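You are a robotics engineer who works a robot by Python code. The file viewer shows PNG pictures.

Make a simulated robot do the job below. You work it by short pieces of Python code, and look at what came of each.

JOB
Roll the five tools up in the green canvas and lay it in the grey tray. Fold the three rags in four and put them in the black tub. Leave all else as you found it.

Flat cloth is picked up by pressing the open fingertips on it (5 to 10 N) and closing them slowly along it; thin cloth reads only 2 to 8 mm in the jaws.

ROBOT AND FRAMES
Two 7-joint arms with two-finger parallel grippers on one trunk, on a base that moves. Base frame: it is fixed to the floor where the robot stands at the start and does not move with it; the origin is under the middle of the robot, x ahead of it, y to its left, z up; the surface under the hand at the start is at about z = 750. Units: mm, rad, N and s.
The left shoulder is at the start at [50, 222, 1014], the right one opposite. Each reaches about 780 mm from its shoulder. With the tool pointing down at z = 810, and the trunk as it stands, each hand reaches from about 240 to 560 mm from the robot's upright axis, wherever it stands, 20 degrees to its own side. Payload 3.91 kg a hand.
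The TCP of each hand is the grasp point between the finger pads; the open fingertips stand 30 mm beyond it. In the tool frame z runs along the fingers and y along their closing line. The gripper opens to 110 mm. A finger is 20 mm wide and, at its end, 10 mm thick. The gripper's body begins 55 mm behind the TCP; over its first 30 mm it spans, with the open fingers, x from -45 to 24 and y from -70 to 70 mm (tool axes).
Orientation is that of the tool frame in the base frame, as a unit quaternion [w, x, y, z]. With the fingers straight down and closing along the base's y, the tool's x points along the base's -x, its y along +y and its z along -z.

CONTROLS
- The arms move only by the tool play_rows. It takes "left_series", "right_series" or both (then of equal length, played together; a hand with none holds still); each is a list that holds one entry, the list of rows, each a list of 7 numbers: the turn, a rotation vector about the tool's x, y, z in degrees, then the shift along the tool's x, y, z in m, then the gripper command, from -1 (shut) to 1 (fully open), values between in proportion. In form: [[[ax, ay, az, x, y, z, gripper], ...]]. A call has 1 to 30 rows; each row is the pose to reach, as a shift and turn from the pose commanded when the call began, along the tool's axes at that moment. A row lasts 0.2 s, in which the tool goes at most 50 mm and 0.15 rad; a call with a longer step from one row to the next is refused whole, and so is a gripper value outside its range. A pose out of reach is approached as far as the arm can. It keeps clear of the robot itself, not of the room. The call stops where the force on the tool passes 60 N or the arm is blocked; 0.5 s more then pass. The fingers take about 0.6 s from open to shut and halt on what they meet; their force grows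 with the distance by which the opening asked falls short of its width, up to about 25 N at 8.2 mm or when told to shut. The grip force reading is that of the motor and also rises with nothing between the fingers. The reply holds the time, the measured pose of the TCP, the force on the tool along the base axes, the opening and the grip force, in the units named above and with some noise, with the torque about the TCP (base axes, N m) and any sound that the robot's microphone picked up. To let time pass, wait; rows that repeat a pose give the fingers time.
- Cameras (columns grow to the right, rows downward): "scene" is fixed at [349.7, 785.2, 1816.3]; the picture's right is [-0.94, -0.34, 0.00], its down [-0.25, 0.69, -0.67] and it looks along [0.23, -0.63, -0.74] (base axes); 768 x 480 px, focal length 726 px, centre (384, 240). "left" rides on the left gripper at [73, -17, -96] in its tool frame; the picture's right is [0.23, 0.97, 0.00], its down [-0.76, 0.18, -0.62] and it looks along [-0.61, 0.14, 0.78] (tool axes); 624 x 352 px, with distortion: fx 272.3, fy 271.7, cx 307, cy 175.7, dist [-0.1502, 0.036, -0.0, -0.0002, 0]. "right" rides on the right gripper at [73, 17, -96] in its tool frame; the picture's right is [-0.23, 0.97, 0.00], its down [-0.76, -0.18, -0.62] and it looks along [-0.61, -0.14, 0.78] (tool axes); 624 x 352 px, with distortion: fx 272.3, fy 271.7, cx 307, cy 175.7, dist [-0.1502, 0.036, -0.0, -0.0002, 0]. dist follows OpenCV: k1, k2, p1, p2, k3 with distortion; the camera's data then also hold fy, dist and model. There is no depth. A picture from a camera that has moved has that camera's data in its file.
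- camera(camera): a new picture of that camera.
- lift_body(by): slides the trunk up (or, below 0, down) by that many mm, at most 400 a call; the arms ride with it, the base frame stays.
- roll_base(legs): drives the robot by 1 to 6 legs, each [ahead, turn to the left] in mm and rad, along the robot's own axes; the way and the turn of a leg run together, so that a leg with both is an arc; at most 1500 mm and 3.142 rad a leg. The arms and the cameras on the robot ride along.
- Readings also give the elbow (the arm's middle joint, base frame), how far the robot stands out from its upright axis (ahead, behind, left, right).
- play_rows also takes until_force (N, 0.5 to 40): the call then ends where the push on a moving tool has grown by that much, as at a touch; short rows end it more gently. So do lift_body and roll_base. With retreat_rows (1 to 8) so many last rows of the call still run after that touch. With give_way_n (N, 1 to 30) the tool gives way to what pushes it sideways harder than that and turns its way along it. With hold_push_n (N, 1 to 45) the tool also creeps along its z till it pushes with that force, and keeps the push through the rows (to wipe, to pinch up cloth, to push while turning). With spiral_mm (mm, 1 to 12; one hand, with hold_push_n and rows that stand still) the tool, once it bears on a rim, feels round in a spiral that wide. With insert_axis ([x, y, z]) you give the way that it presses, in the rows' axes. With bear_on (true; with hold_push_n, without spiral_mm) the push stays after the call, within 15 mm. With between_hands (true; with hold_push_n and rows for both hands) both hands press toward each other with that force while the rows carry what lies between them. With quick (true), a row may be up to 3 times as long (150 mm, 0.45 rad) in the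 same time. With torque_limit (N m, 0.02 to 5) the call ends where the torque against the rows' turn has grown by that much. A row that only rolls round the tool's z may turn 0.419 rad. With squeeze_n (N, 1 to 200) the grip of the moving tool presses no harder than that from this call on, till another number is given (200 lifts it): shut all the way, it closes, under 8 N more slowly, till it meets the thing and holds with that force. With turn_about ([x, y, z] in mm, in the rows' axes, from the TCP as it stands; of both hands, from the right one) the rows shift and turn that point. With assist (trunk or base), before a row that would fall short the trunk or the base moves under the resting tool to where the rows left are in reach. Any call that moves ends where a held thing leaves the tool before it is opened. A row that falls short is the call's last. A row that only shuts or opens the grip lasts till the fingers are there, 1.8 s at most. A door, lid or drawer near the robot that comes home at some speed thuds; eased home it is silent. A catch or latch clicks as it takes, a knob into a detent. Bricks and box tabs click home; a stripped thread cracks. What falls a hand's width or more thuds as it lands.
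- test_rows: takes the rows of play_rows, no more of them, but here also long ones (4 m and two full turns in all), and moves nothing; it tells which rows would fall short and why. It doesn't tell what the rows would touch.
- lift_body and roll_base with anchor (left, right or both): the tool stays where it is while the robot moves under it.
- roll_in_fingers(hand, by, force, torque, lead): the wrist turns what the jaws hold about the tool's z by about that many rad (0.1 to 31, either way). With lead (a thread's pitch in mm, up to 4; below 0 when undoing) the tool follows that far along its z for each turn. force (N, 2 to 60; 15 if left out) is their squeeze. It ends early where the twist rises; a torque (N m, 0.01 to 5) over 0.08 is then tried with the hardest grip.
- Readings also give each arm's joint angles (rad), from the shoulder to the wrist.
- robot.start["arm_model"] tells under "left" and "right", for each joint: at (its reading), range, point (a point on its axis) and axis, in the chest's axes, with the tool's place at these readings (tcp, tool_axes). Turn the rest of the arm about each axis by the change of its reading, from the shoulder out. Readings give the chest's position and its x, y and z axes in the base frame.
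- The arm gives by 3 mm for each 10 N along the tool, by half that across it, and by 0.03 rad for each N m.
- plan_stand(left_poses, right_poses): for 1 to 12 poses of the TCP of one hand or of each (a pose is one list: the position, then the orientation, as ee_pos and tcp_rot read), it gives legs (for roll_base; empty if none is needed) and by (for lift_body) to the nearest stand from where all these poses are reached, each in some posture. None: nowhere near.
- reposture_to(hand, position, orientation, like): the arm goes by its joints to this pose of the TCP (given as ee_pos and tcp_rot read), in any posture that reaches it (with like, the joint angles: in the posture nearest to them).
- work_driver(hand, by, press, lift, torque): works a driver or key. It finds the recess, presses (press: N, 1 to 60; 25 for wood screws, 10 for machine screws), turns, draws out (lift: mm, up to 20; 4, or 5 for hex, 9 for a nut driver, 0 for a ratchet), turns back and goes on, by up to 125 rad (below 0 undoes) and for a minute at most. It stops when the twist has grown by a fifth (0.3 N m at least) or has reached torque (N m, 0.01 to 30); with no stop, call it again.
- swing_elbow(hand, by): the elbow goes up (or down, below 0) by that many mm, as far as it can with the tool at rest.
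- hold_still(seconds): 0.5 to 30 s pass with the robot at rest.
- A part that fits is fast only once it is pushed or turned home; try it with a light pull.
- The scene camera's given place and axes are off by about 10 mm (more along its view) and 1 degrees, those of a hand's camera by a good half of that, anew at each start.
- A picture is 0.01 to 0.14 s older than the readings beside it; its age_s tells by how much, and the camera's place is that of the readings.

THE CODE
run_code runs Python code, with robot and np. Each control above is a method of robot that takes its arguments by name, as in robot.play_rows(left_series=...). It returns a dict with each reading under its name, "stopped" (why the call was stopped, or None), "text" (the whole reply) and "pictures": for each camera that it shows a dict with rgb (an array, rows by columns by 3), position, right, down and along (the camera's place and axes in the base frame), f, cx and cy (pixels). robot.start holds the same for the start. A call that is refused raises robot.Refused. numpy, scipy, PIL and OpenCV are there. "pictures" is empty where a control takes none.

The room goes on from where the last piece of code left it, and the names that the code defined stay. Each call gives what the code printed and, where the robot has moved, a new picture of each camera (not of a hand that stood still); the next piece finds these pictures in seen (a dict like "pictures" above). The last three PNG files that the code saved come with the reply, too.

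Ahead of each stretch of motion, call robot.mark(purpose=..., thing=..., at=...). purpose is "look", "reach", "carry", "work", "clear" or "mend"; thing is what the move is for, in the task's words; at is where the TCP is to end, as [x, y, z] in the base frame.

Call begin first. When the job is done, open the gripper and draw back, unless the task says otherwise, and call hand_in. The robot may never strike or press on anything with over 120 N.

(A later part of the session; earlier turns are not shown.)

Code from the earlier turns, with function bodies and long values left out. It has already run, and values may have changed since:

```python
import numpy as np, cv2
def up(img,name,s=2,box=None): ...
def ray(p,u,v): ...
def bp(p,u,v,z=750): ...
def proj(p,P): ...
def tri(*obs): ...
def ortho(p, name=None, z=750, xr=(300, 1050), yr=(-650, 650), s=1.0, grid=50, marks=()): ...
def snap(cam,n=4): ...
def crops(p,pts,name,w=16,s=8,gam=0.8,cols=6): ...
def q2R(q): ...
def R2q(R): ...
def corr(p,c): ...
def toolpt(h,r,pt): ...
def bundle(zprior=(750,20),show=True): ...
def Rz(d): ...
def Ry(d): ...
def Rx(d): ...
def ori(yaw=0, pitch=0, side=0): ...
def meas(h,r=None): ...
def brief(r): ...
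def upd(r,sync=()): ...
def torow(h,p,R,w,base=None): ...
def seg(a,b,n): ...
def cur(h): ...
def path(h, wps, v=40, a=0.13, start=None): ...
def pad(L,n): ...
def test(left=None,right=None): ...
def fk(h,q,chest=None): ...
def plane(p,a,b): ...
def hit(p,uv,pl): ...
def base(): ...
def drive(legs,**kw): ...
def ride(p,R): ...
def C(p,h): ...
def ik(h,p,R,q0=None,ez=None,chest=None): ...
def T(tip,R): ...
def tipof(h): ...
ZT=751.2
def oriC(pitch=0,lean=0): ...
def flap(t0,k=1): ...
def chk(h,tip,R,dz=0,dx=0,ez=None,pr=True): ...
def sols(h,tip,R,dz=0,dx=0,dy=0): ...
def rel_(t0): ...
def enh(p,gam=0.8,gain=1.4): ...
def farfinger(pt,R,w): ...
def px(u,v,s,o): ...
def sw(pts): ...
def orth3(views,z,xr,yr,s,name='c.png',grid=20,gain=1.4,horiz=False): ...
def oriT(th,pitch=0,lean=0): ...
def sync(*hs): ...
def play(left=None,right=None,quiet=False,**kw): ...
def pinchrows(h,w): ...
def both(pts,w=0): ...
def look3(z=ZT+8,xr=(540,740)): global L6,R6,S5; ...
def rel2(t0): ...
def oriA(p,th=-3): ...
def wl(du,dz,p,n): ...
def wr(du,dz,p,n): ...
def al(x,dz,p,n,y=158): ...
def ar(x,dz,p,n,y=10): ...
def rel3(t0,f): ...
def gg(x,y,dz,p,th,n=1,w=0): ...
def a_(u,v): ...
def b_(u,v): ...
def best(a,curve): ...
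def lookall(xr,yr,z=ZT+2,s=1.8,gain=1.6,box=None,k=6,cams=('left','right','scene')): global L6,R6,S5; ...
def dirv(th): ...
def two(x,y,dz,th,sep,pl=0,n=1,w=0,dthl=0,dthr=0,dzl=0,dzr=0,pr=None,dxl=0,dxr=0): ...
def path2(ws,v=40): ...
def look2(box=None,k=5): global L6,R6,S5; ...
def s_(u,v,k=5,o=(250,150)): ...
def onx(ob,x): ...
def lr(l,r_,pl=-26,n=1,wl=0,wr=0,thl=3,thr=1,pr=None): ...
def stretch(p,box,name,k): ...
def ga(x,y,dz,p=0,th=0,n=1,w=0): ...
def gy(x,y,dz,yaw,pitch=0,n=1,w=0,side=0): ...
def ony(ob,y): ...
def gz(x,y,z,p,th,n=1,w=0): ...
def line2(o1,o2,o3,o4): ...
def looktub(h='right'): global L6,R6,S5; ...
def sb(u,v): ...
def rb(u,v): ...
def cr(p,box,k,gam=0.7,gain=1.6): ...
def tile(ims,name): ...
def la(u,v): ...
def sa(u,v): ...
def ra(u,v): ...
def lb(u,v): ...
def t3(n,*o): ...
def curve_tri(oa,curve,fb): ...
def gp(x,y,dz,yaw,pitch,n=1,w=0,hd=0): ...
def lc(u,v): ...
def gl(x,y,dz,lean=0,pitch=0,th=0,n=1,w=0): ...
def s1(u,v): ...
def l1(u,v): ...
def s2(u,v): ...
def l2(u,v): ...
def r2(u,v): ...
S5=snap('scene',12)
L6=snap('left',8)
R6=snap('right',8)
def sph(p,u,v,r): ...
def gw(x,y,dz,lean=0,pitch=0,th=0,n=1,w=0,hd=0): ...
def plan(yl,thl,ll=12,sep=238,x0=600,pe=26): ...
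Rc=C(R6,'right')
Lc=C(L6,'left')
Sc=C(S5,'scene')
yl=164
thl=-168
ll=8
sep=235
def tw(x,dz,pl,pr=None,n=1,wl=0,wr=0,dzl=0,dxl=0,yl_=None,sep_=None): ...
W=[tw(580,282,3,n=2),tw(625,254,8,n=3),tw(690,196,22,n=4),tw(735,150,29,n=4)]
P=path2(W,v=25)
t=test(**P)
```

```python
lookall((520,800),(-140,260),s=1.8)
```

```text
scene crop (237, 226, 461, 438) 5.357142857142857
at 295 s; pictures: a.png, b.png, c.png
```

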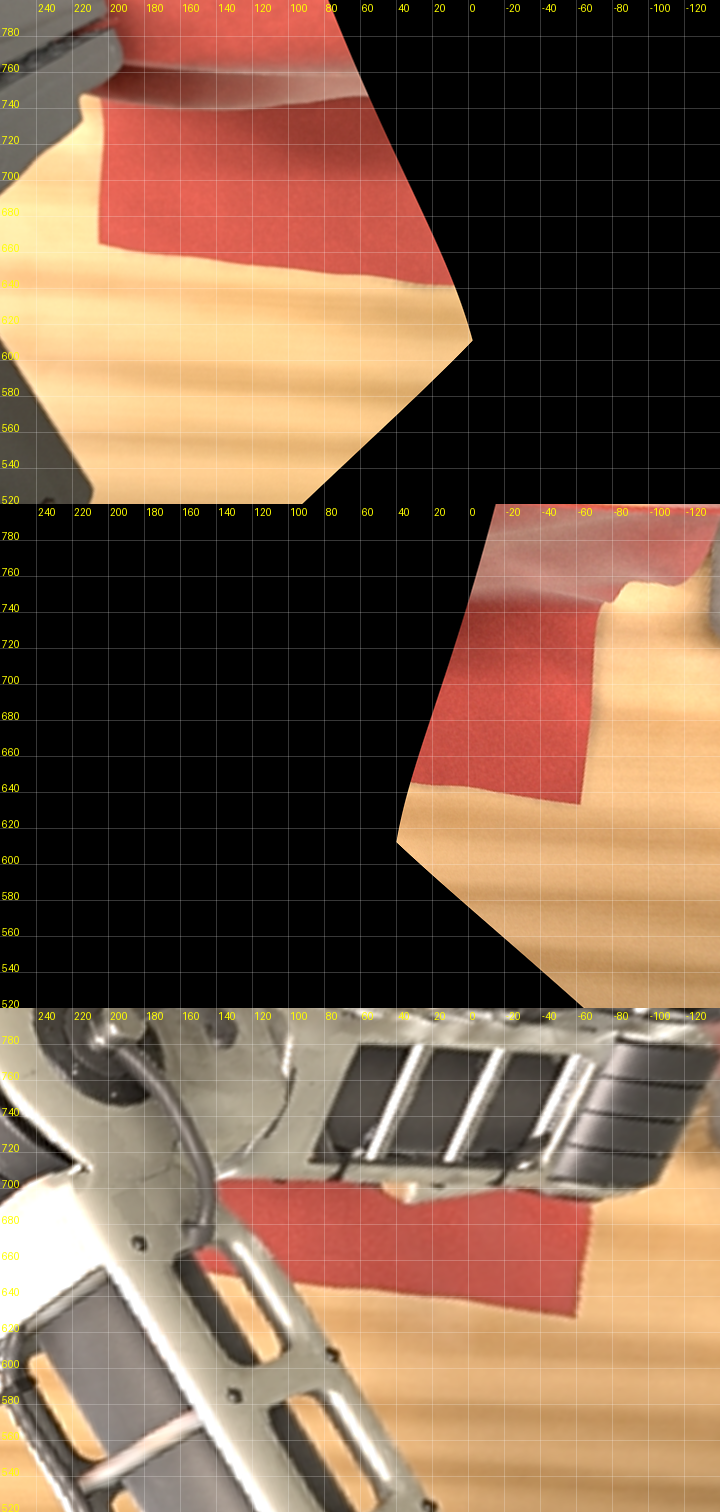

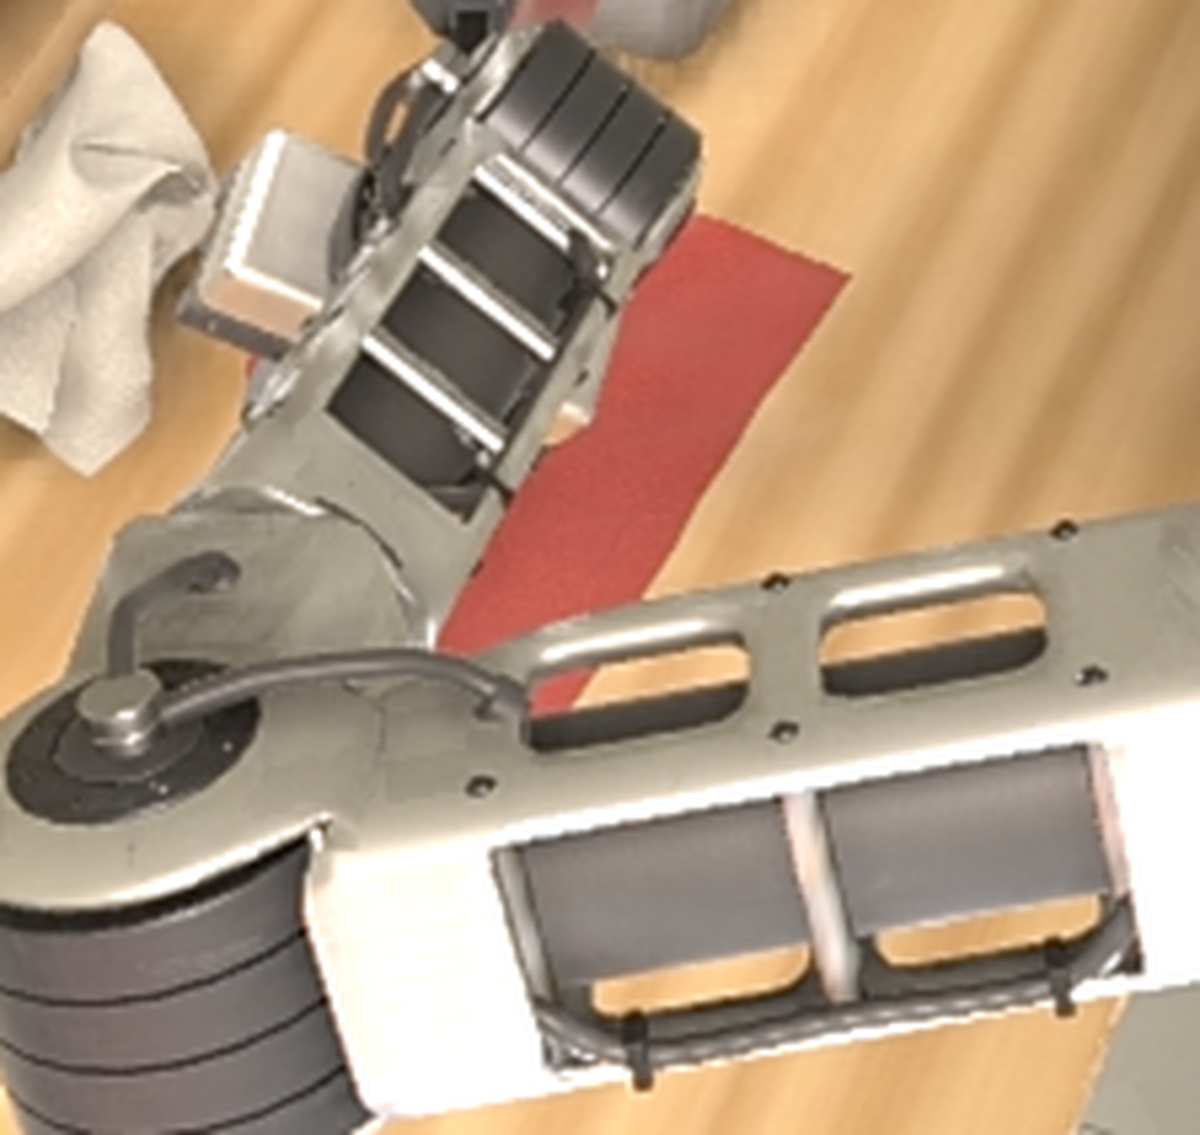

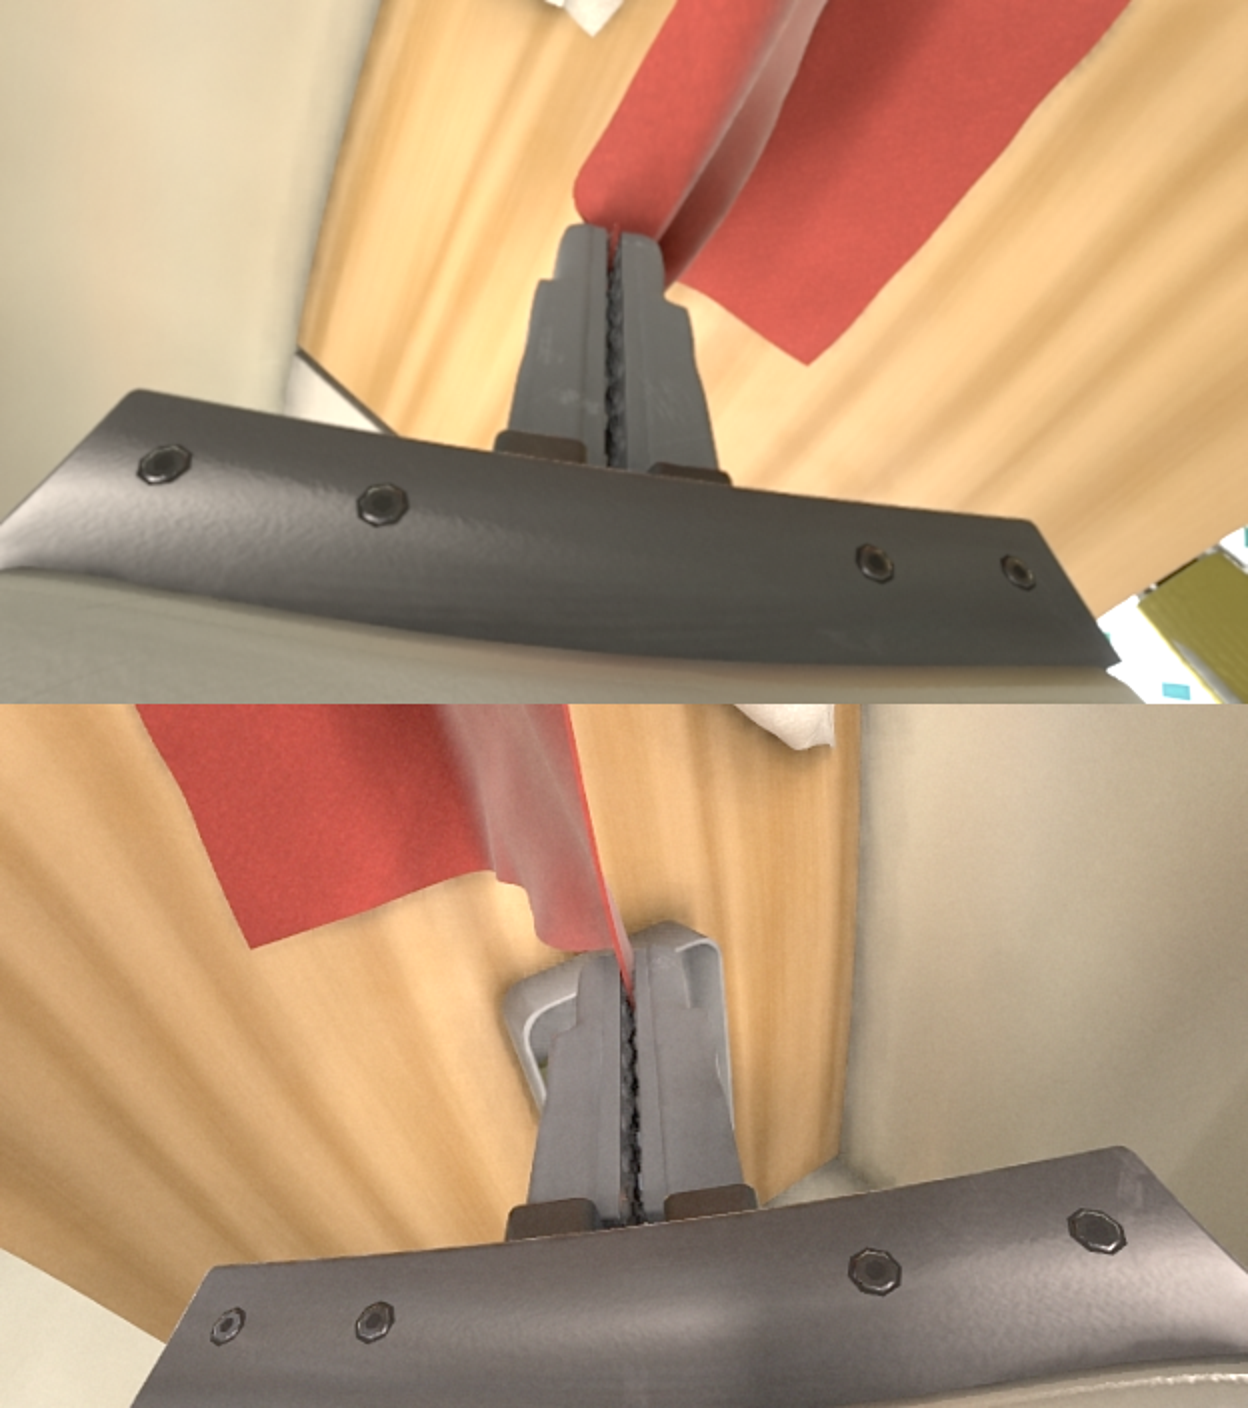

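```python
W=[(gw(803,165,94,6,30,-170,4),gw(770,-65,123,0,29,-4,4)),
   (gw(755,171,62,6,28,-170,4),gw(710,-58,75,0,25,-6,4)),
   (gw(697,178,14,6,26,-170,5),gw(642,-50,11,0,20,-7,5))]
P=path2(W,v=25);t=test(**P)
if 'every row' in t['text']:
    robot.mark(purpose='work',thing='red rag',at=[684,181,ZT+41])
    r=play(**P)
    lookall((560,840),(-140,260),s=1.8)
```

```text
every row is in reach
t=298.3 stopped=None base=[270.9, 112.7, 0.003]
 left p=[682.6, 180.9, 792.4] F=[1.3, -3.3, 2.4] w=2.0 ff=25.1 el=[581.0, 438.0, 1125.0] q=[1.24, 0.43, -2.12, 1.76, 0.48, -0.96, -2.66]
 right p=[632.6, -50.3, 790.8] F=[0.4, 3.7, 1.6] w=2.0 ff=25.4 el=[558.0, -279.0, 1146.0] q=[1.3, 0.64, -2.23, 1.95, -2.6, 1.0, 0.38]
scene crop (216, 221, 441, 430) 5.333333333333333
at 298 s; pictures: scene, right, left, a.png, b.png, c.png
```

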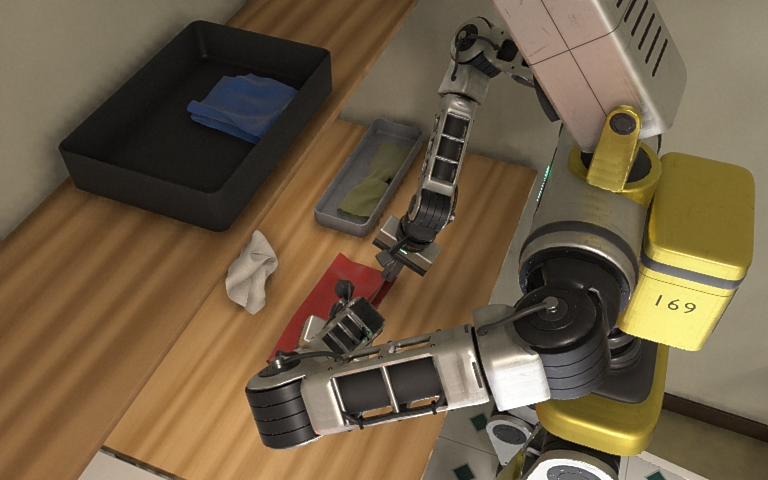

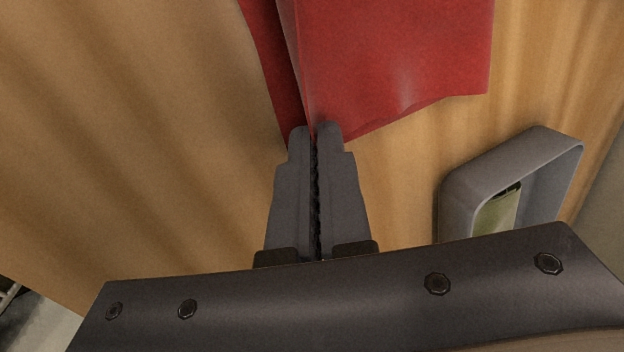

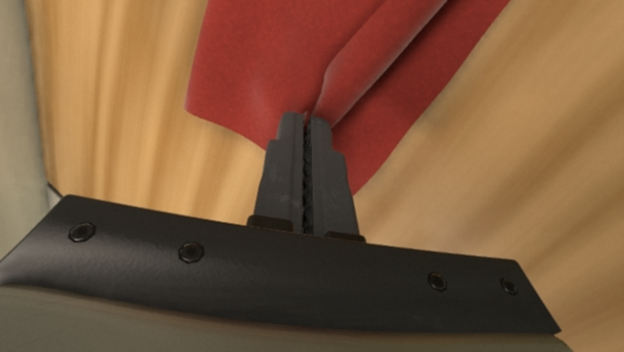

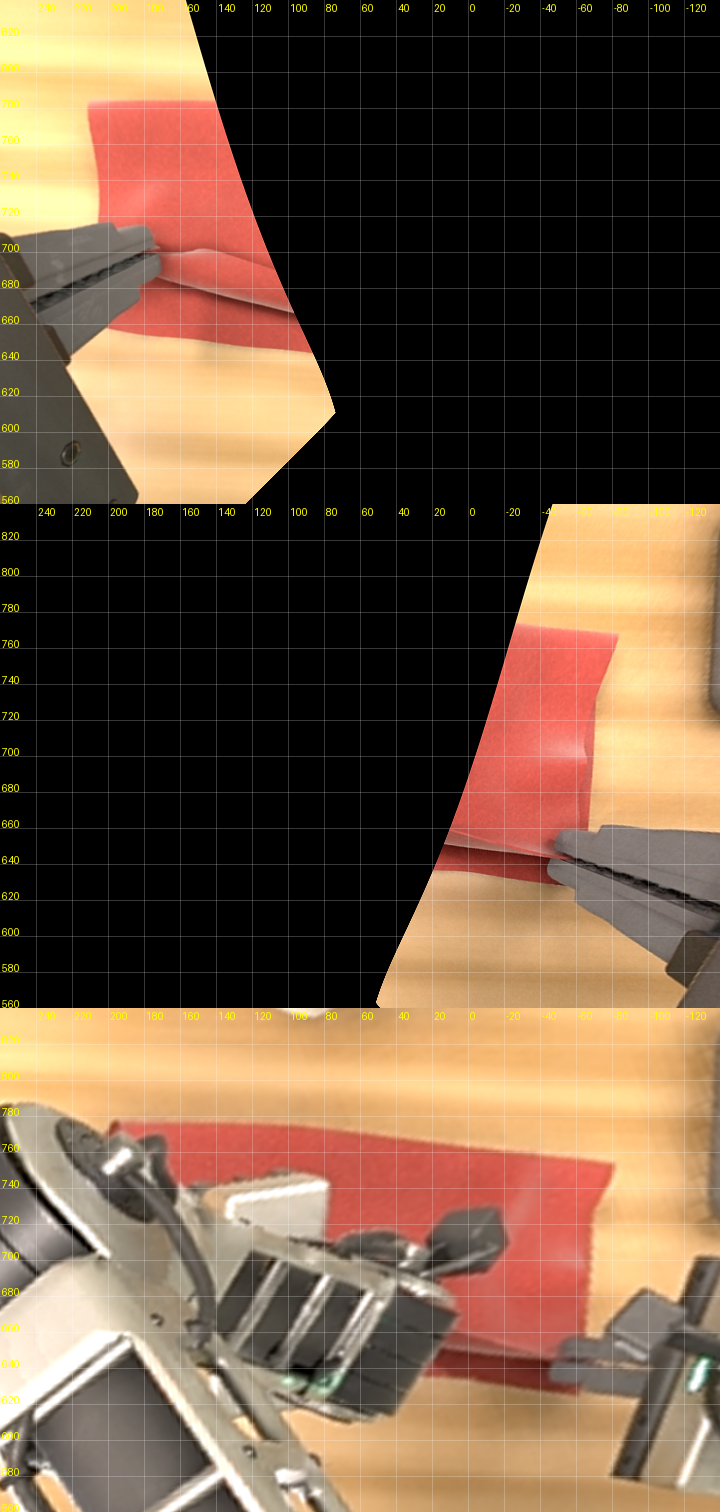

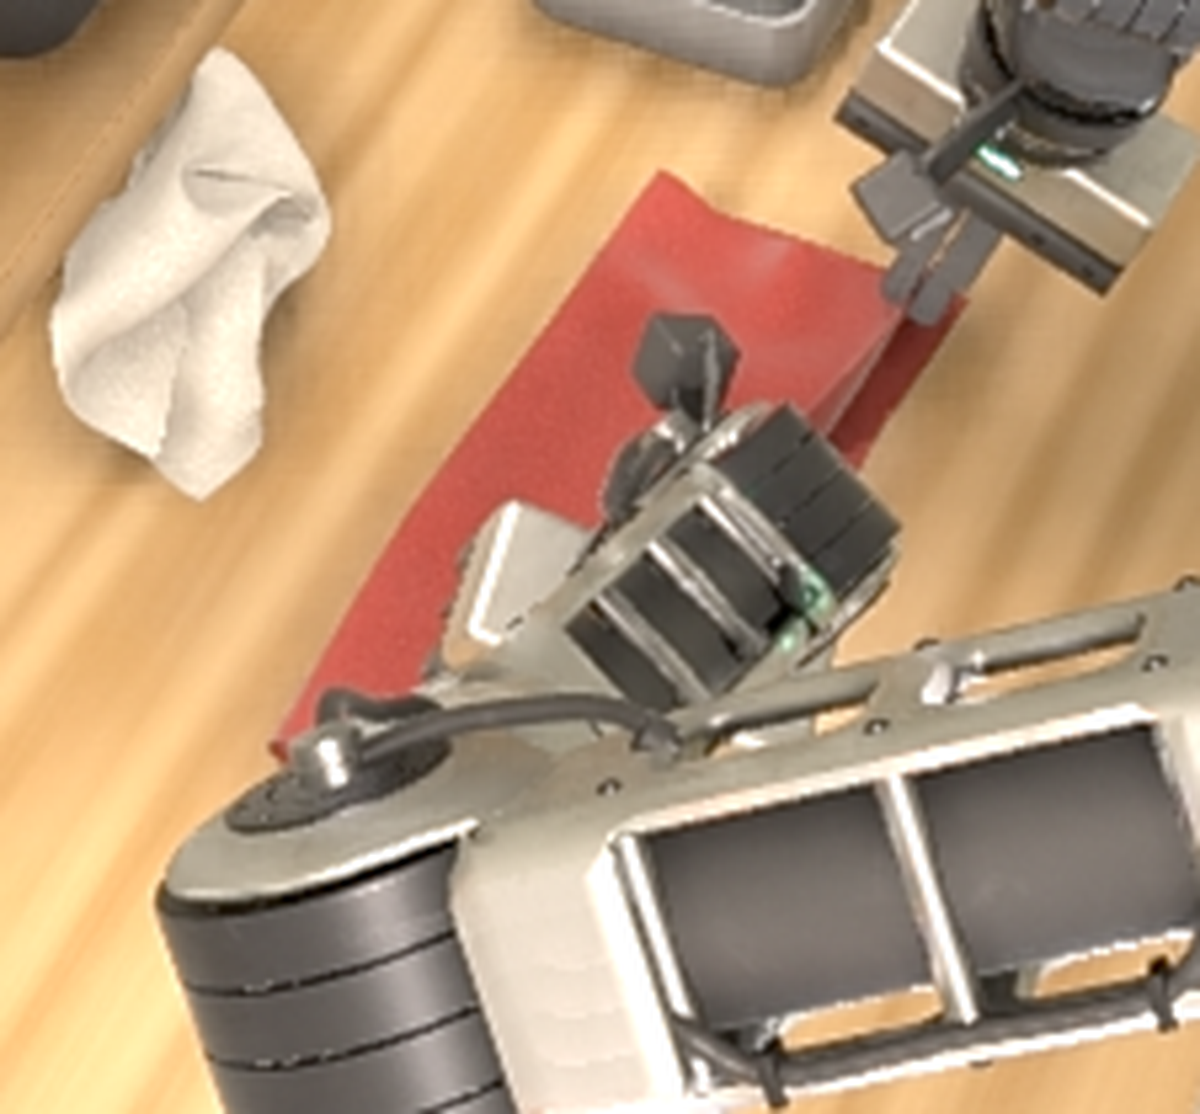

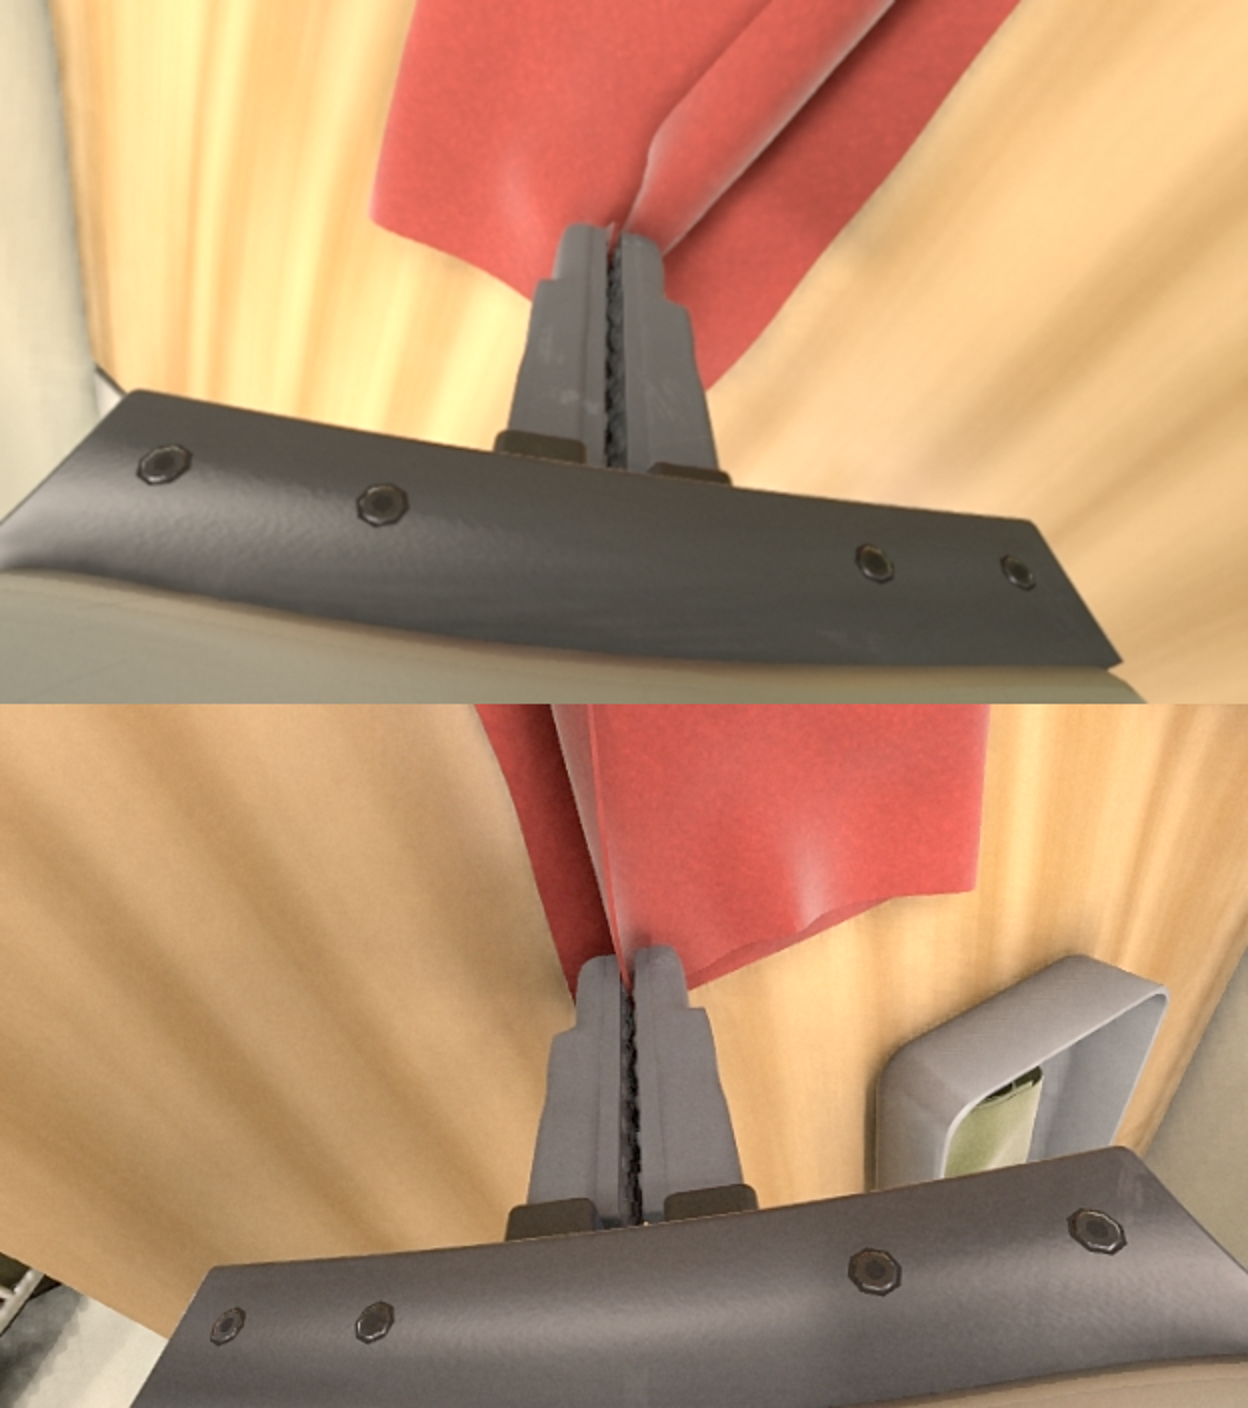

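```python
W=[(gw(694,178,13,6,26,-170,2,18),gw(640,-50,10,0,20,-7,2,15)),
   (gw(672,184,14,6,28,-170,3,18),gw(622,-50,14,0,21,-7,3,15)),
   (gw(645,192,22,6,28,-168,3,18),gw(606,-48,30,0,18,-2,3,20)),
   (gw(615,235,90,6,15,-150,3,30),gw(610,-25,90,0,8,20,3,45))]
P=path2(W,v=30);t=test(**P)
if 'every row' in t['text']:
    robot.mark(purpose='clear',thing='red rag',at=[607,238,ZT+119])
    r=play(**P)
    lookall((580,840),(-120,260),s=1.8)
```

```text
every row is in reach
t=301.1 stopped=None base=[270.9, 112.7, 0.003]
 left p=[605.0, 237.3, 870.4] F=[0.6, -1.3, -0.3] w=30.0 ff=0.1 el=[542.0, 521.0, 1163.0] q=[1.33, 0.75, -2.04, 2.22, 0.68, -1.15, -2.46]
 right p=[606.4, -25.2, 871.9] F=[-1.9, -0.3, -0.5] w=44.8 ff=0.1 el=[572.0, -275.0, 1204.0] q=[1.53, 0.62, -2.17, 2.13, -2.12, 1.09, -0.23]
scene crop (216, 228, 428, 427) 5.660377358490566
at 301 s; pictures: scene, right, left, a.png, b.png, c.png
```

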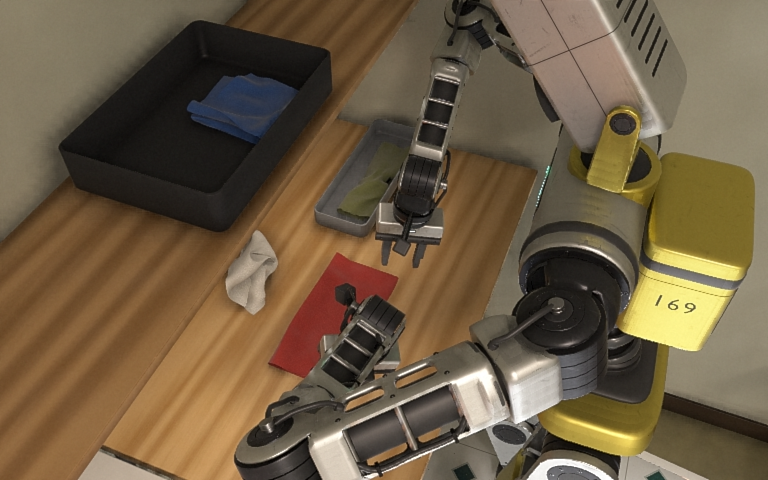

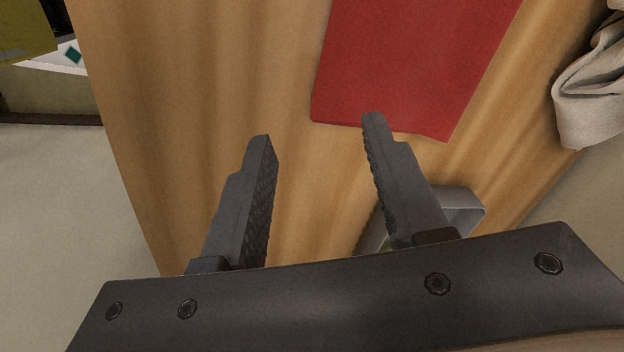

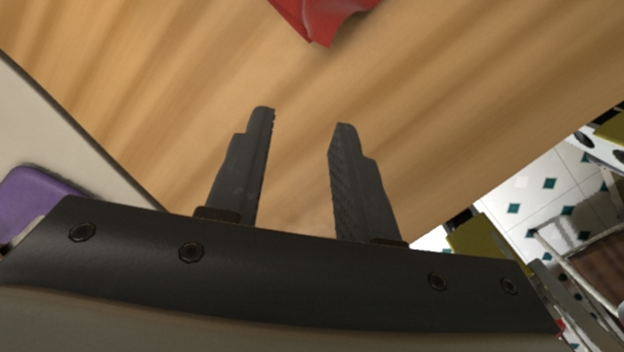

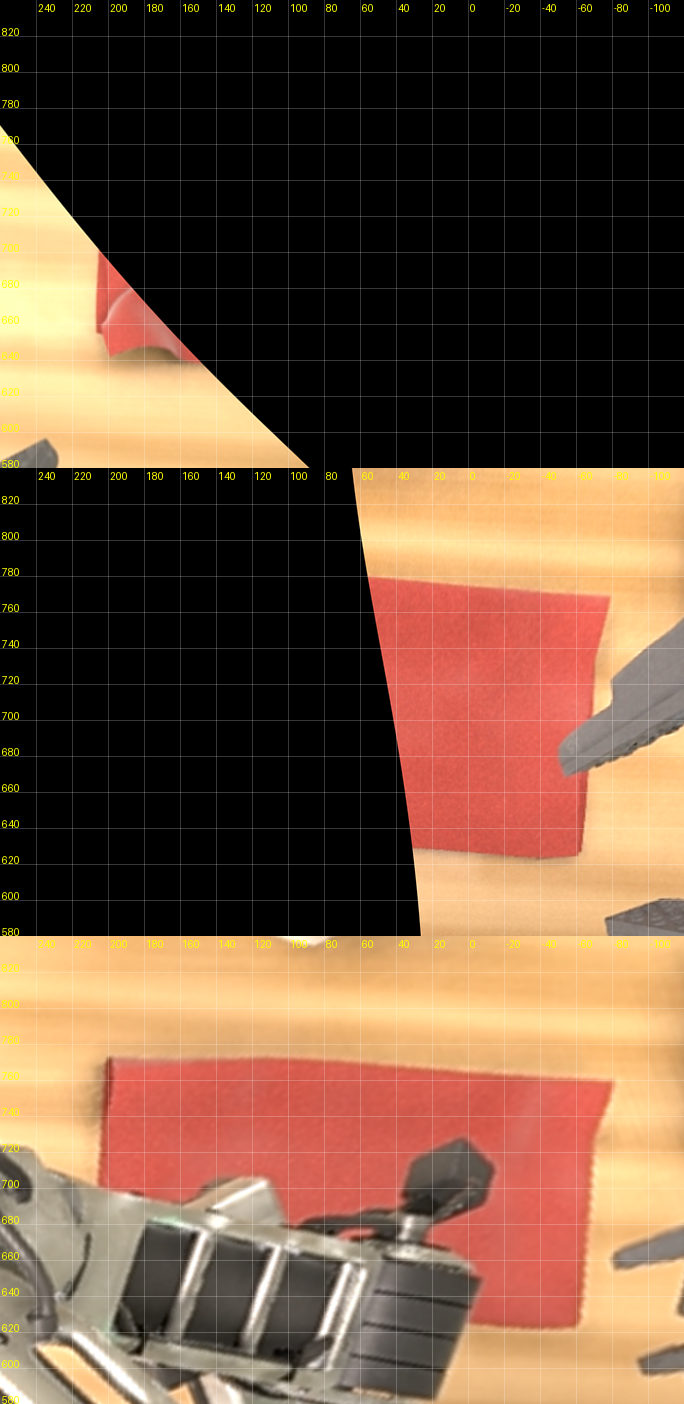

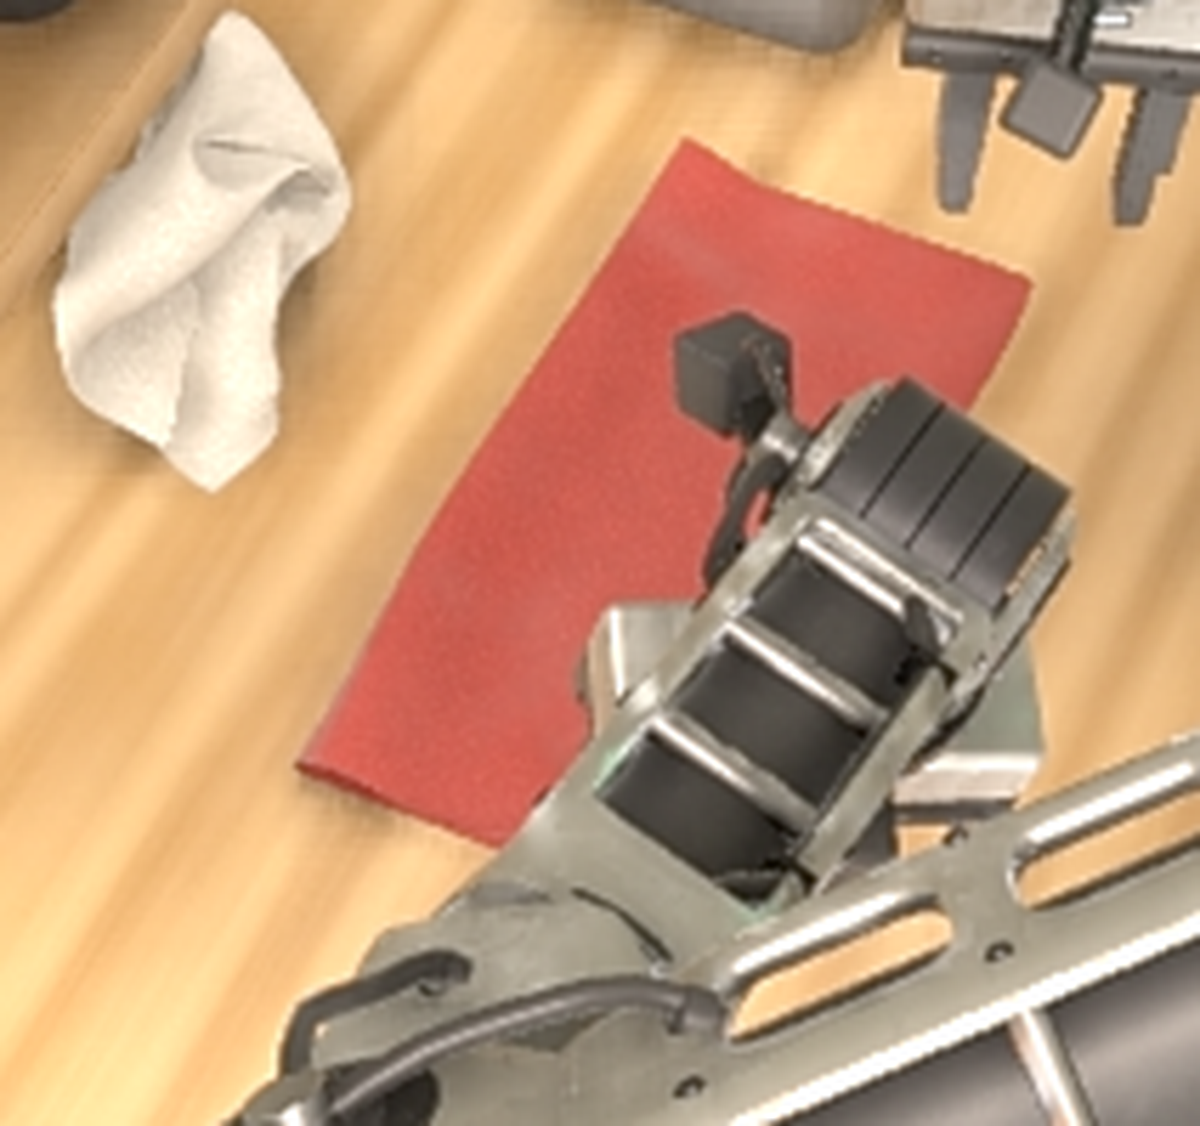

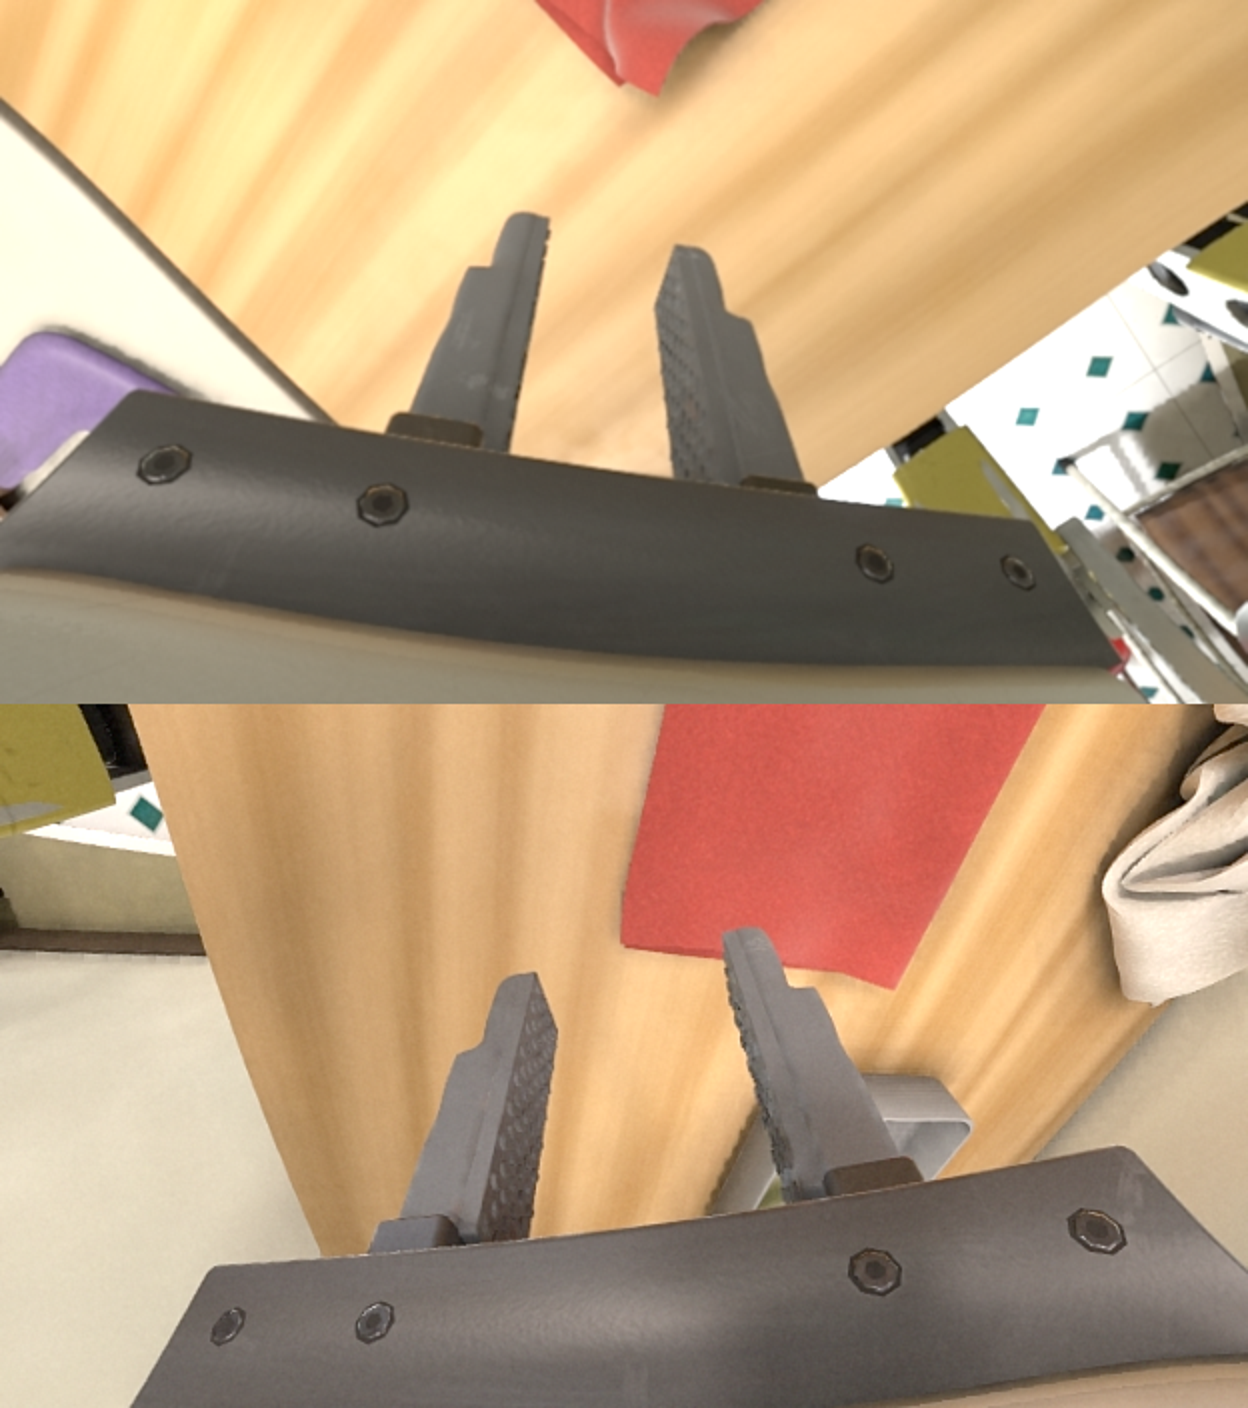

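```python
W=[(gw(655,170,95,3,8,-122,1,60),gw(600,-120,125,0,5,10,1,45)),
   (gw(698,80,50,0,2,-96,1,70),gw(610,-180,140,0,8,0,1,45)),
   (gw(703,67,22,0,0,-94,2,70),gw(610,-185,140,0,8,0,2,45))]
P=path2(W,v=35);t=test(**P)
# check the later carry too
def carryL(y):
    return [gw(690,67,60,0,5,-94),gw(660,70,150,0,6,-94),gw(610,110,300,0,0,-80),gz(600,150,1240,0,-55),gz(655,y-8,1350,6,-14),gz(720,y,1378,18,-1.5),gz(835,y,1374,36,-1.5),gz(925,y,1314,37,-1.5),gz(935,y,1294,36,-1.5),gz(905,y,1272,32,-1.5),gz(850,y,1225,18,-1.5),gz(806,y,1184,6,-1.5),gz(790,y,1174,2,-1.5)]
t2=test(left=path('left',[w[0] for w in W]+carryL(182)))
if 'every row' in t['text']:
    robot.mark(purpose='reach',thing='red rag',at=[703,67,ZT+52])
    r=play(**P)
    lookall((580,840),(-120,260),s=1.8)
```

```text
every row is in reach
every row is in reach
t=303.6 stopped=None base=[270.9, 112.7, 0.003]
 left p=[702.5, 67.1, 803.1] F=[0.5, 1.4, 0.4] w=71.0 ff=0.1 el=[585.0, 312.0, 1089.0] q=[1.1, 0.01, -1.7, 1.11, 1.19, -1.26, -2.02]
 right p=[606.6, -185.4, 921.4] F=[0.8, 0.6, 1.3] w=44.8 ff=0.1 el=[420.0, -396.0, 1224.0] q=[1.66, 1.3, -2.13, 2.24, -2.0, 1.11, -0.52]
scene crop (216, 228, 428, 427) 5.660377358490566
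at 304 s; pictures: scene, right, left, a.png, b.png, c.png
```

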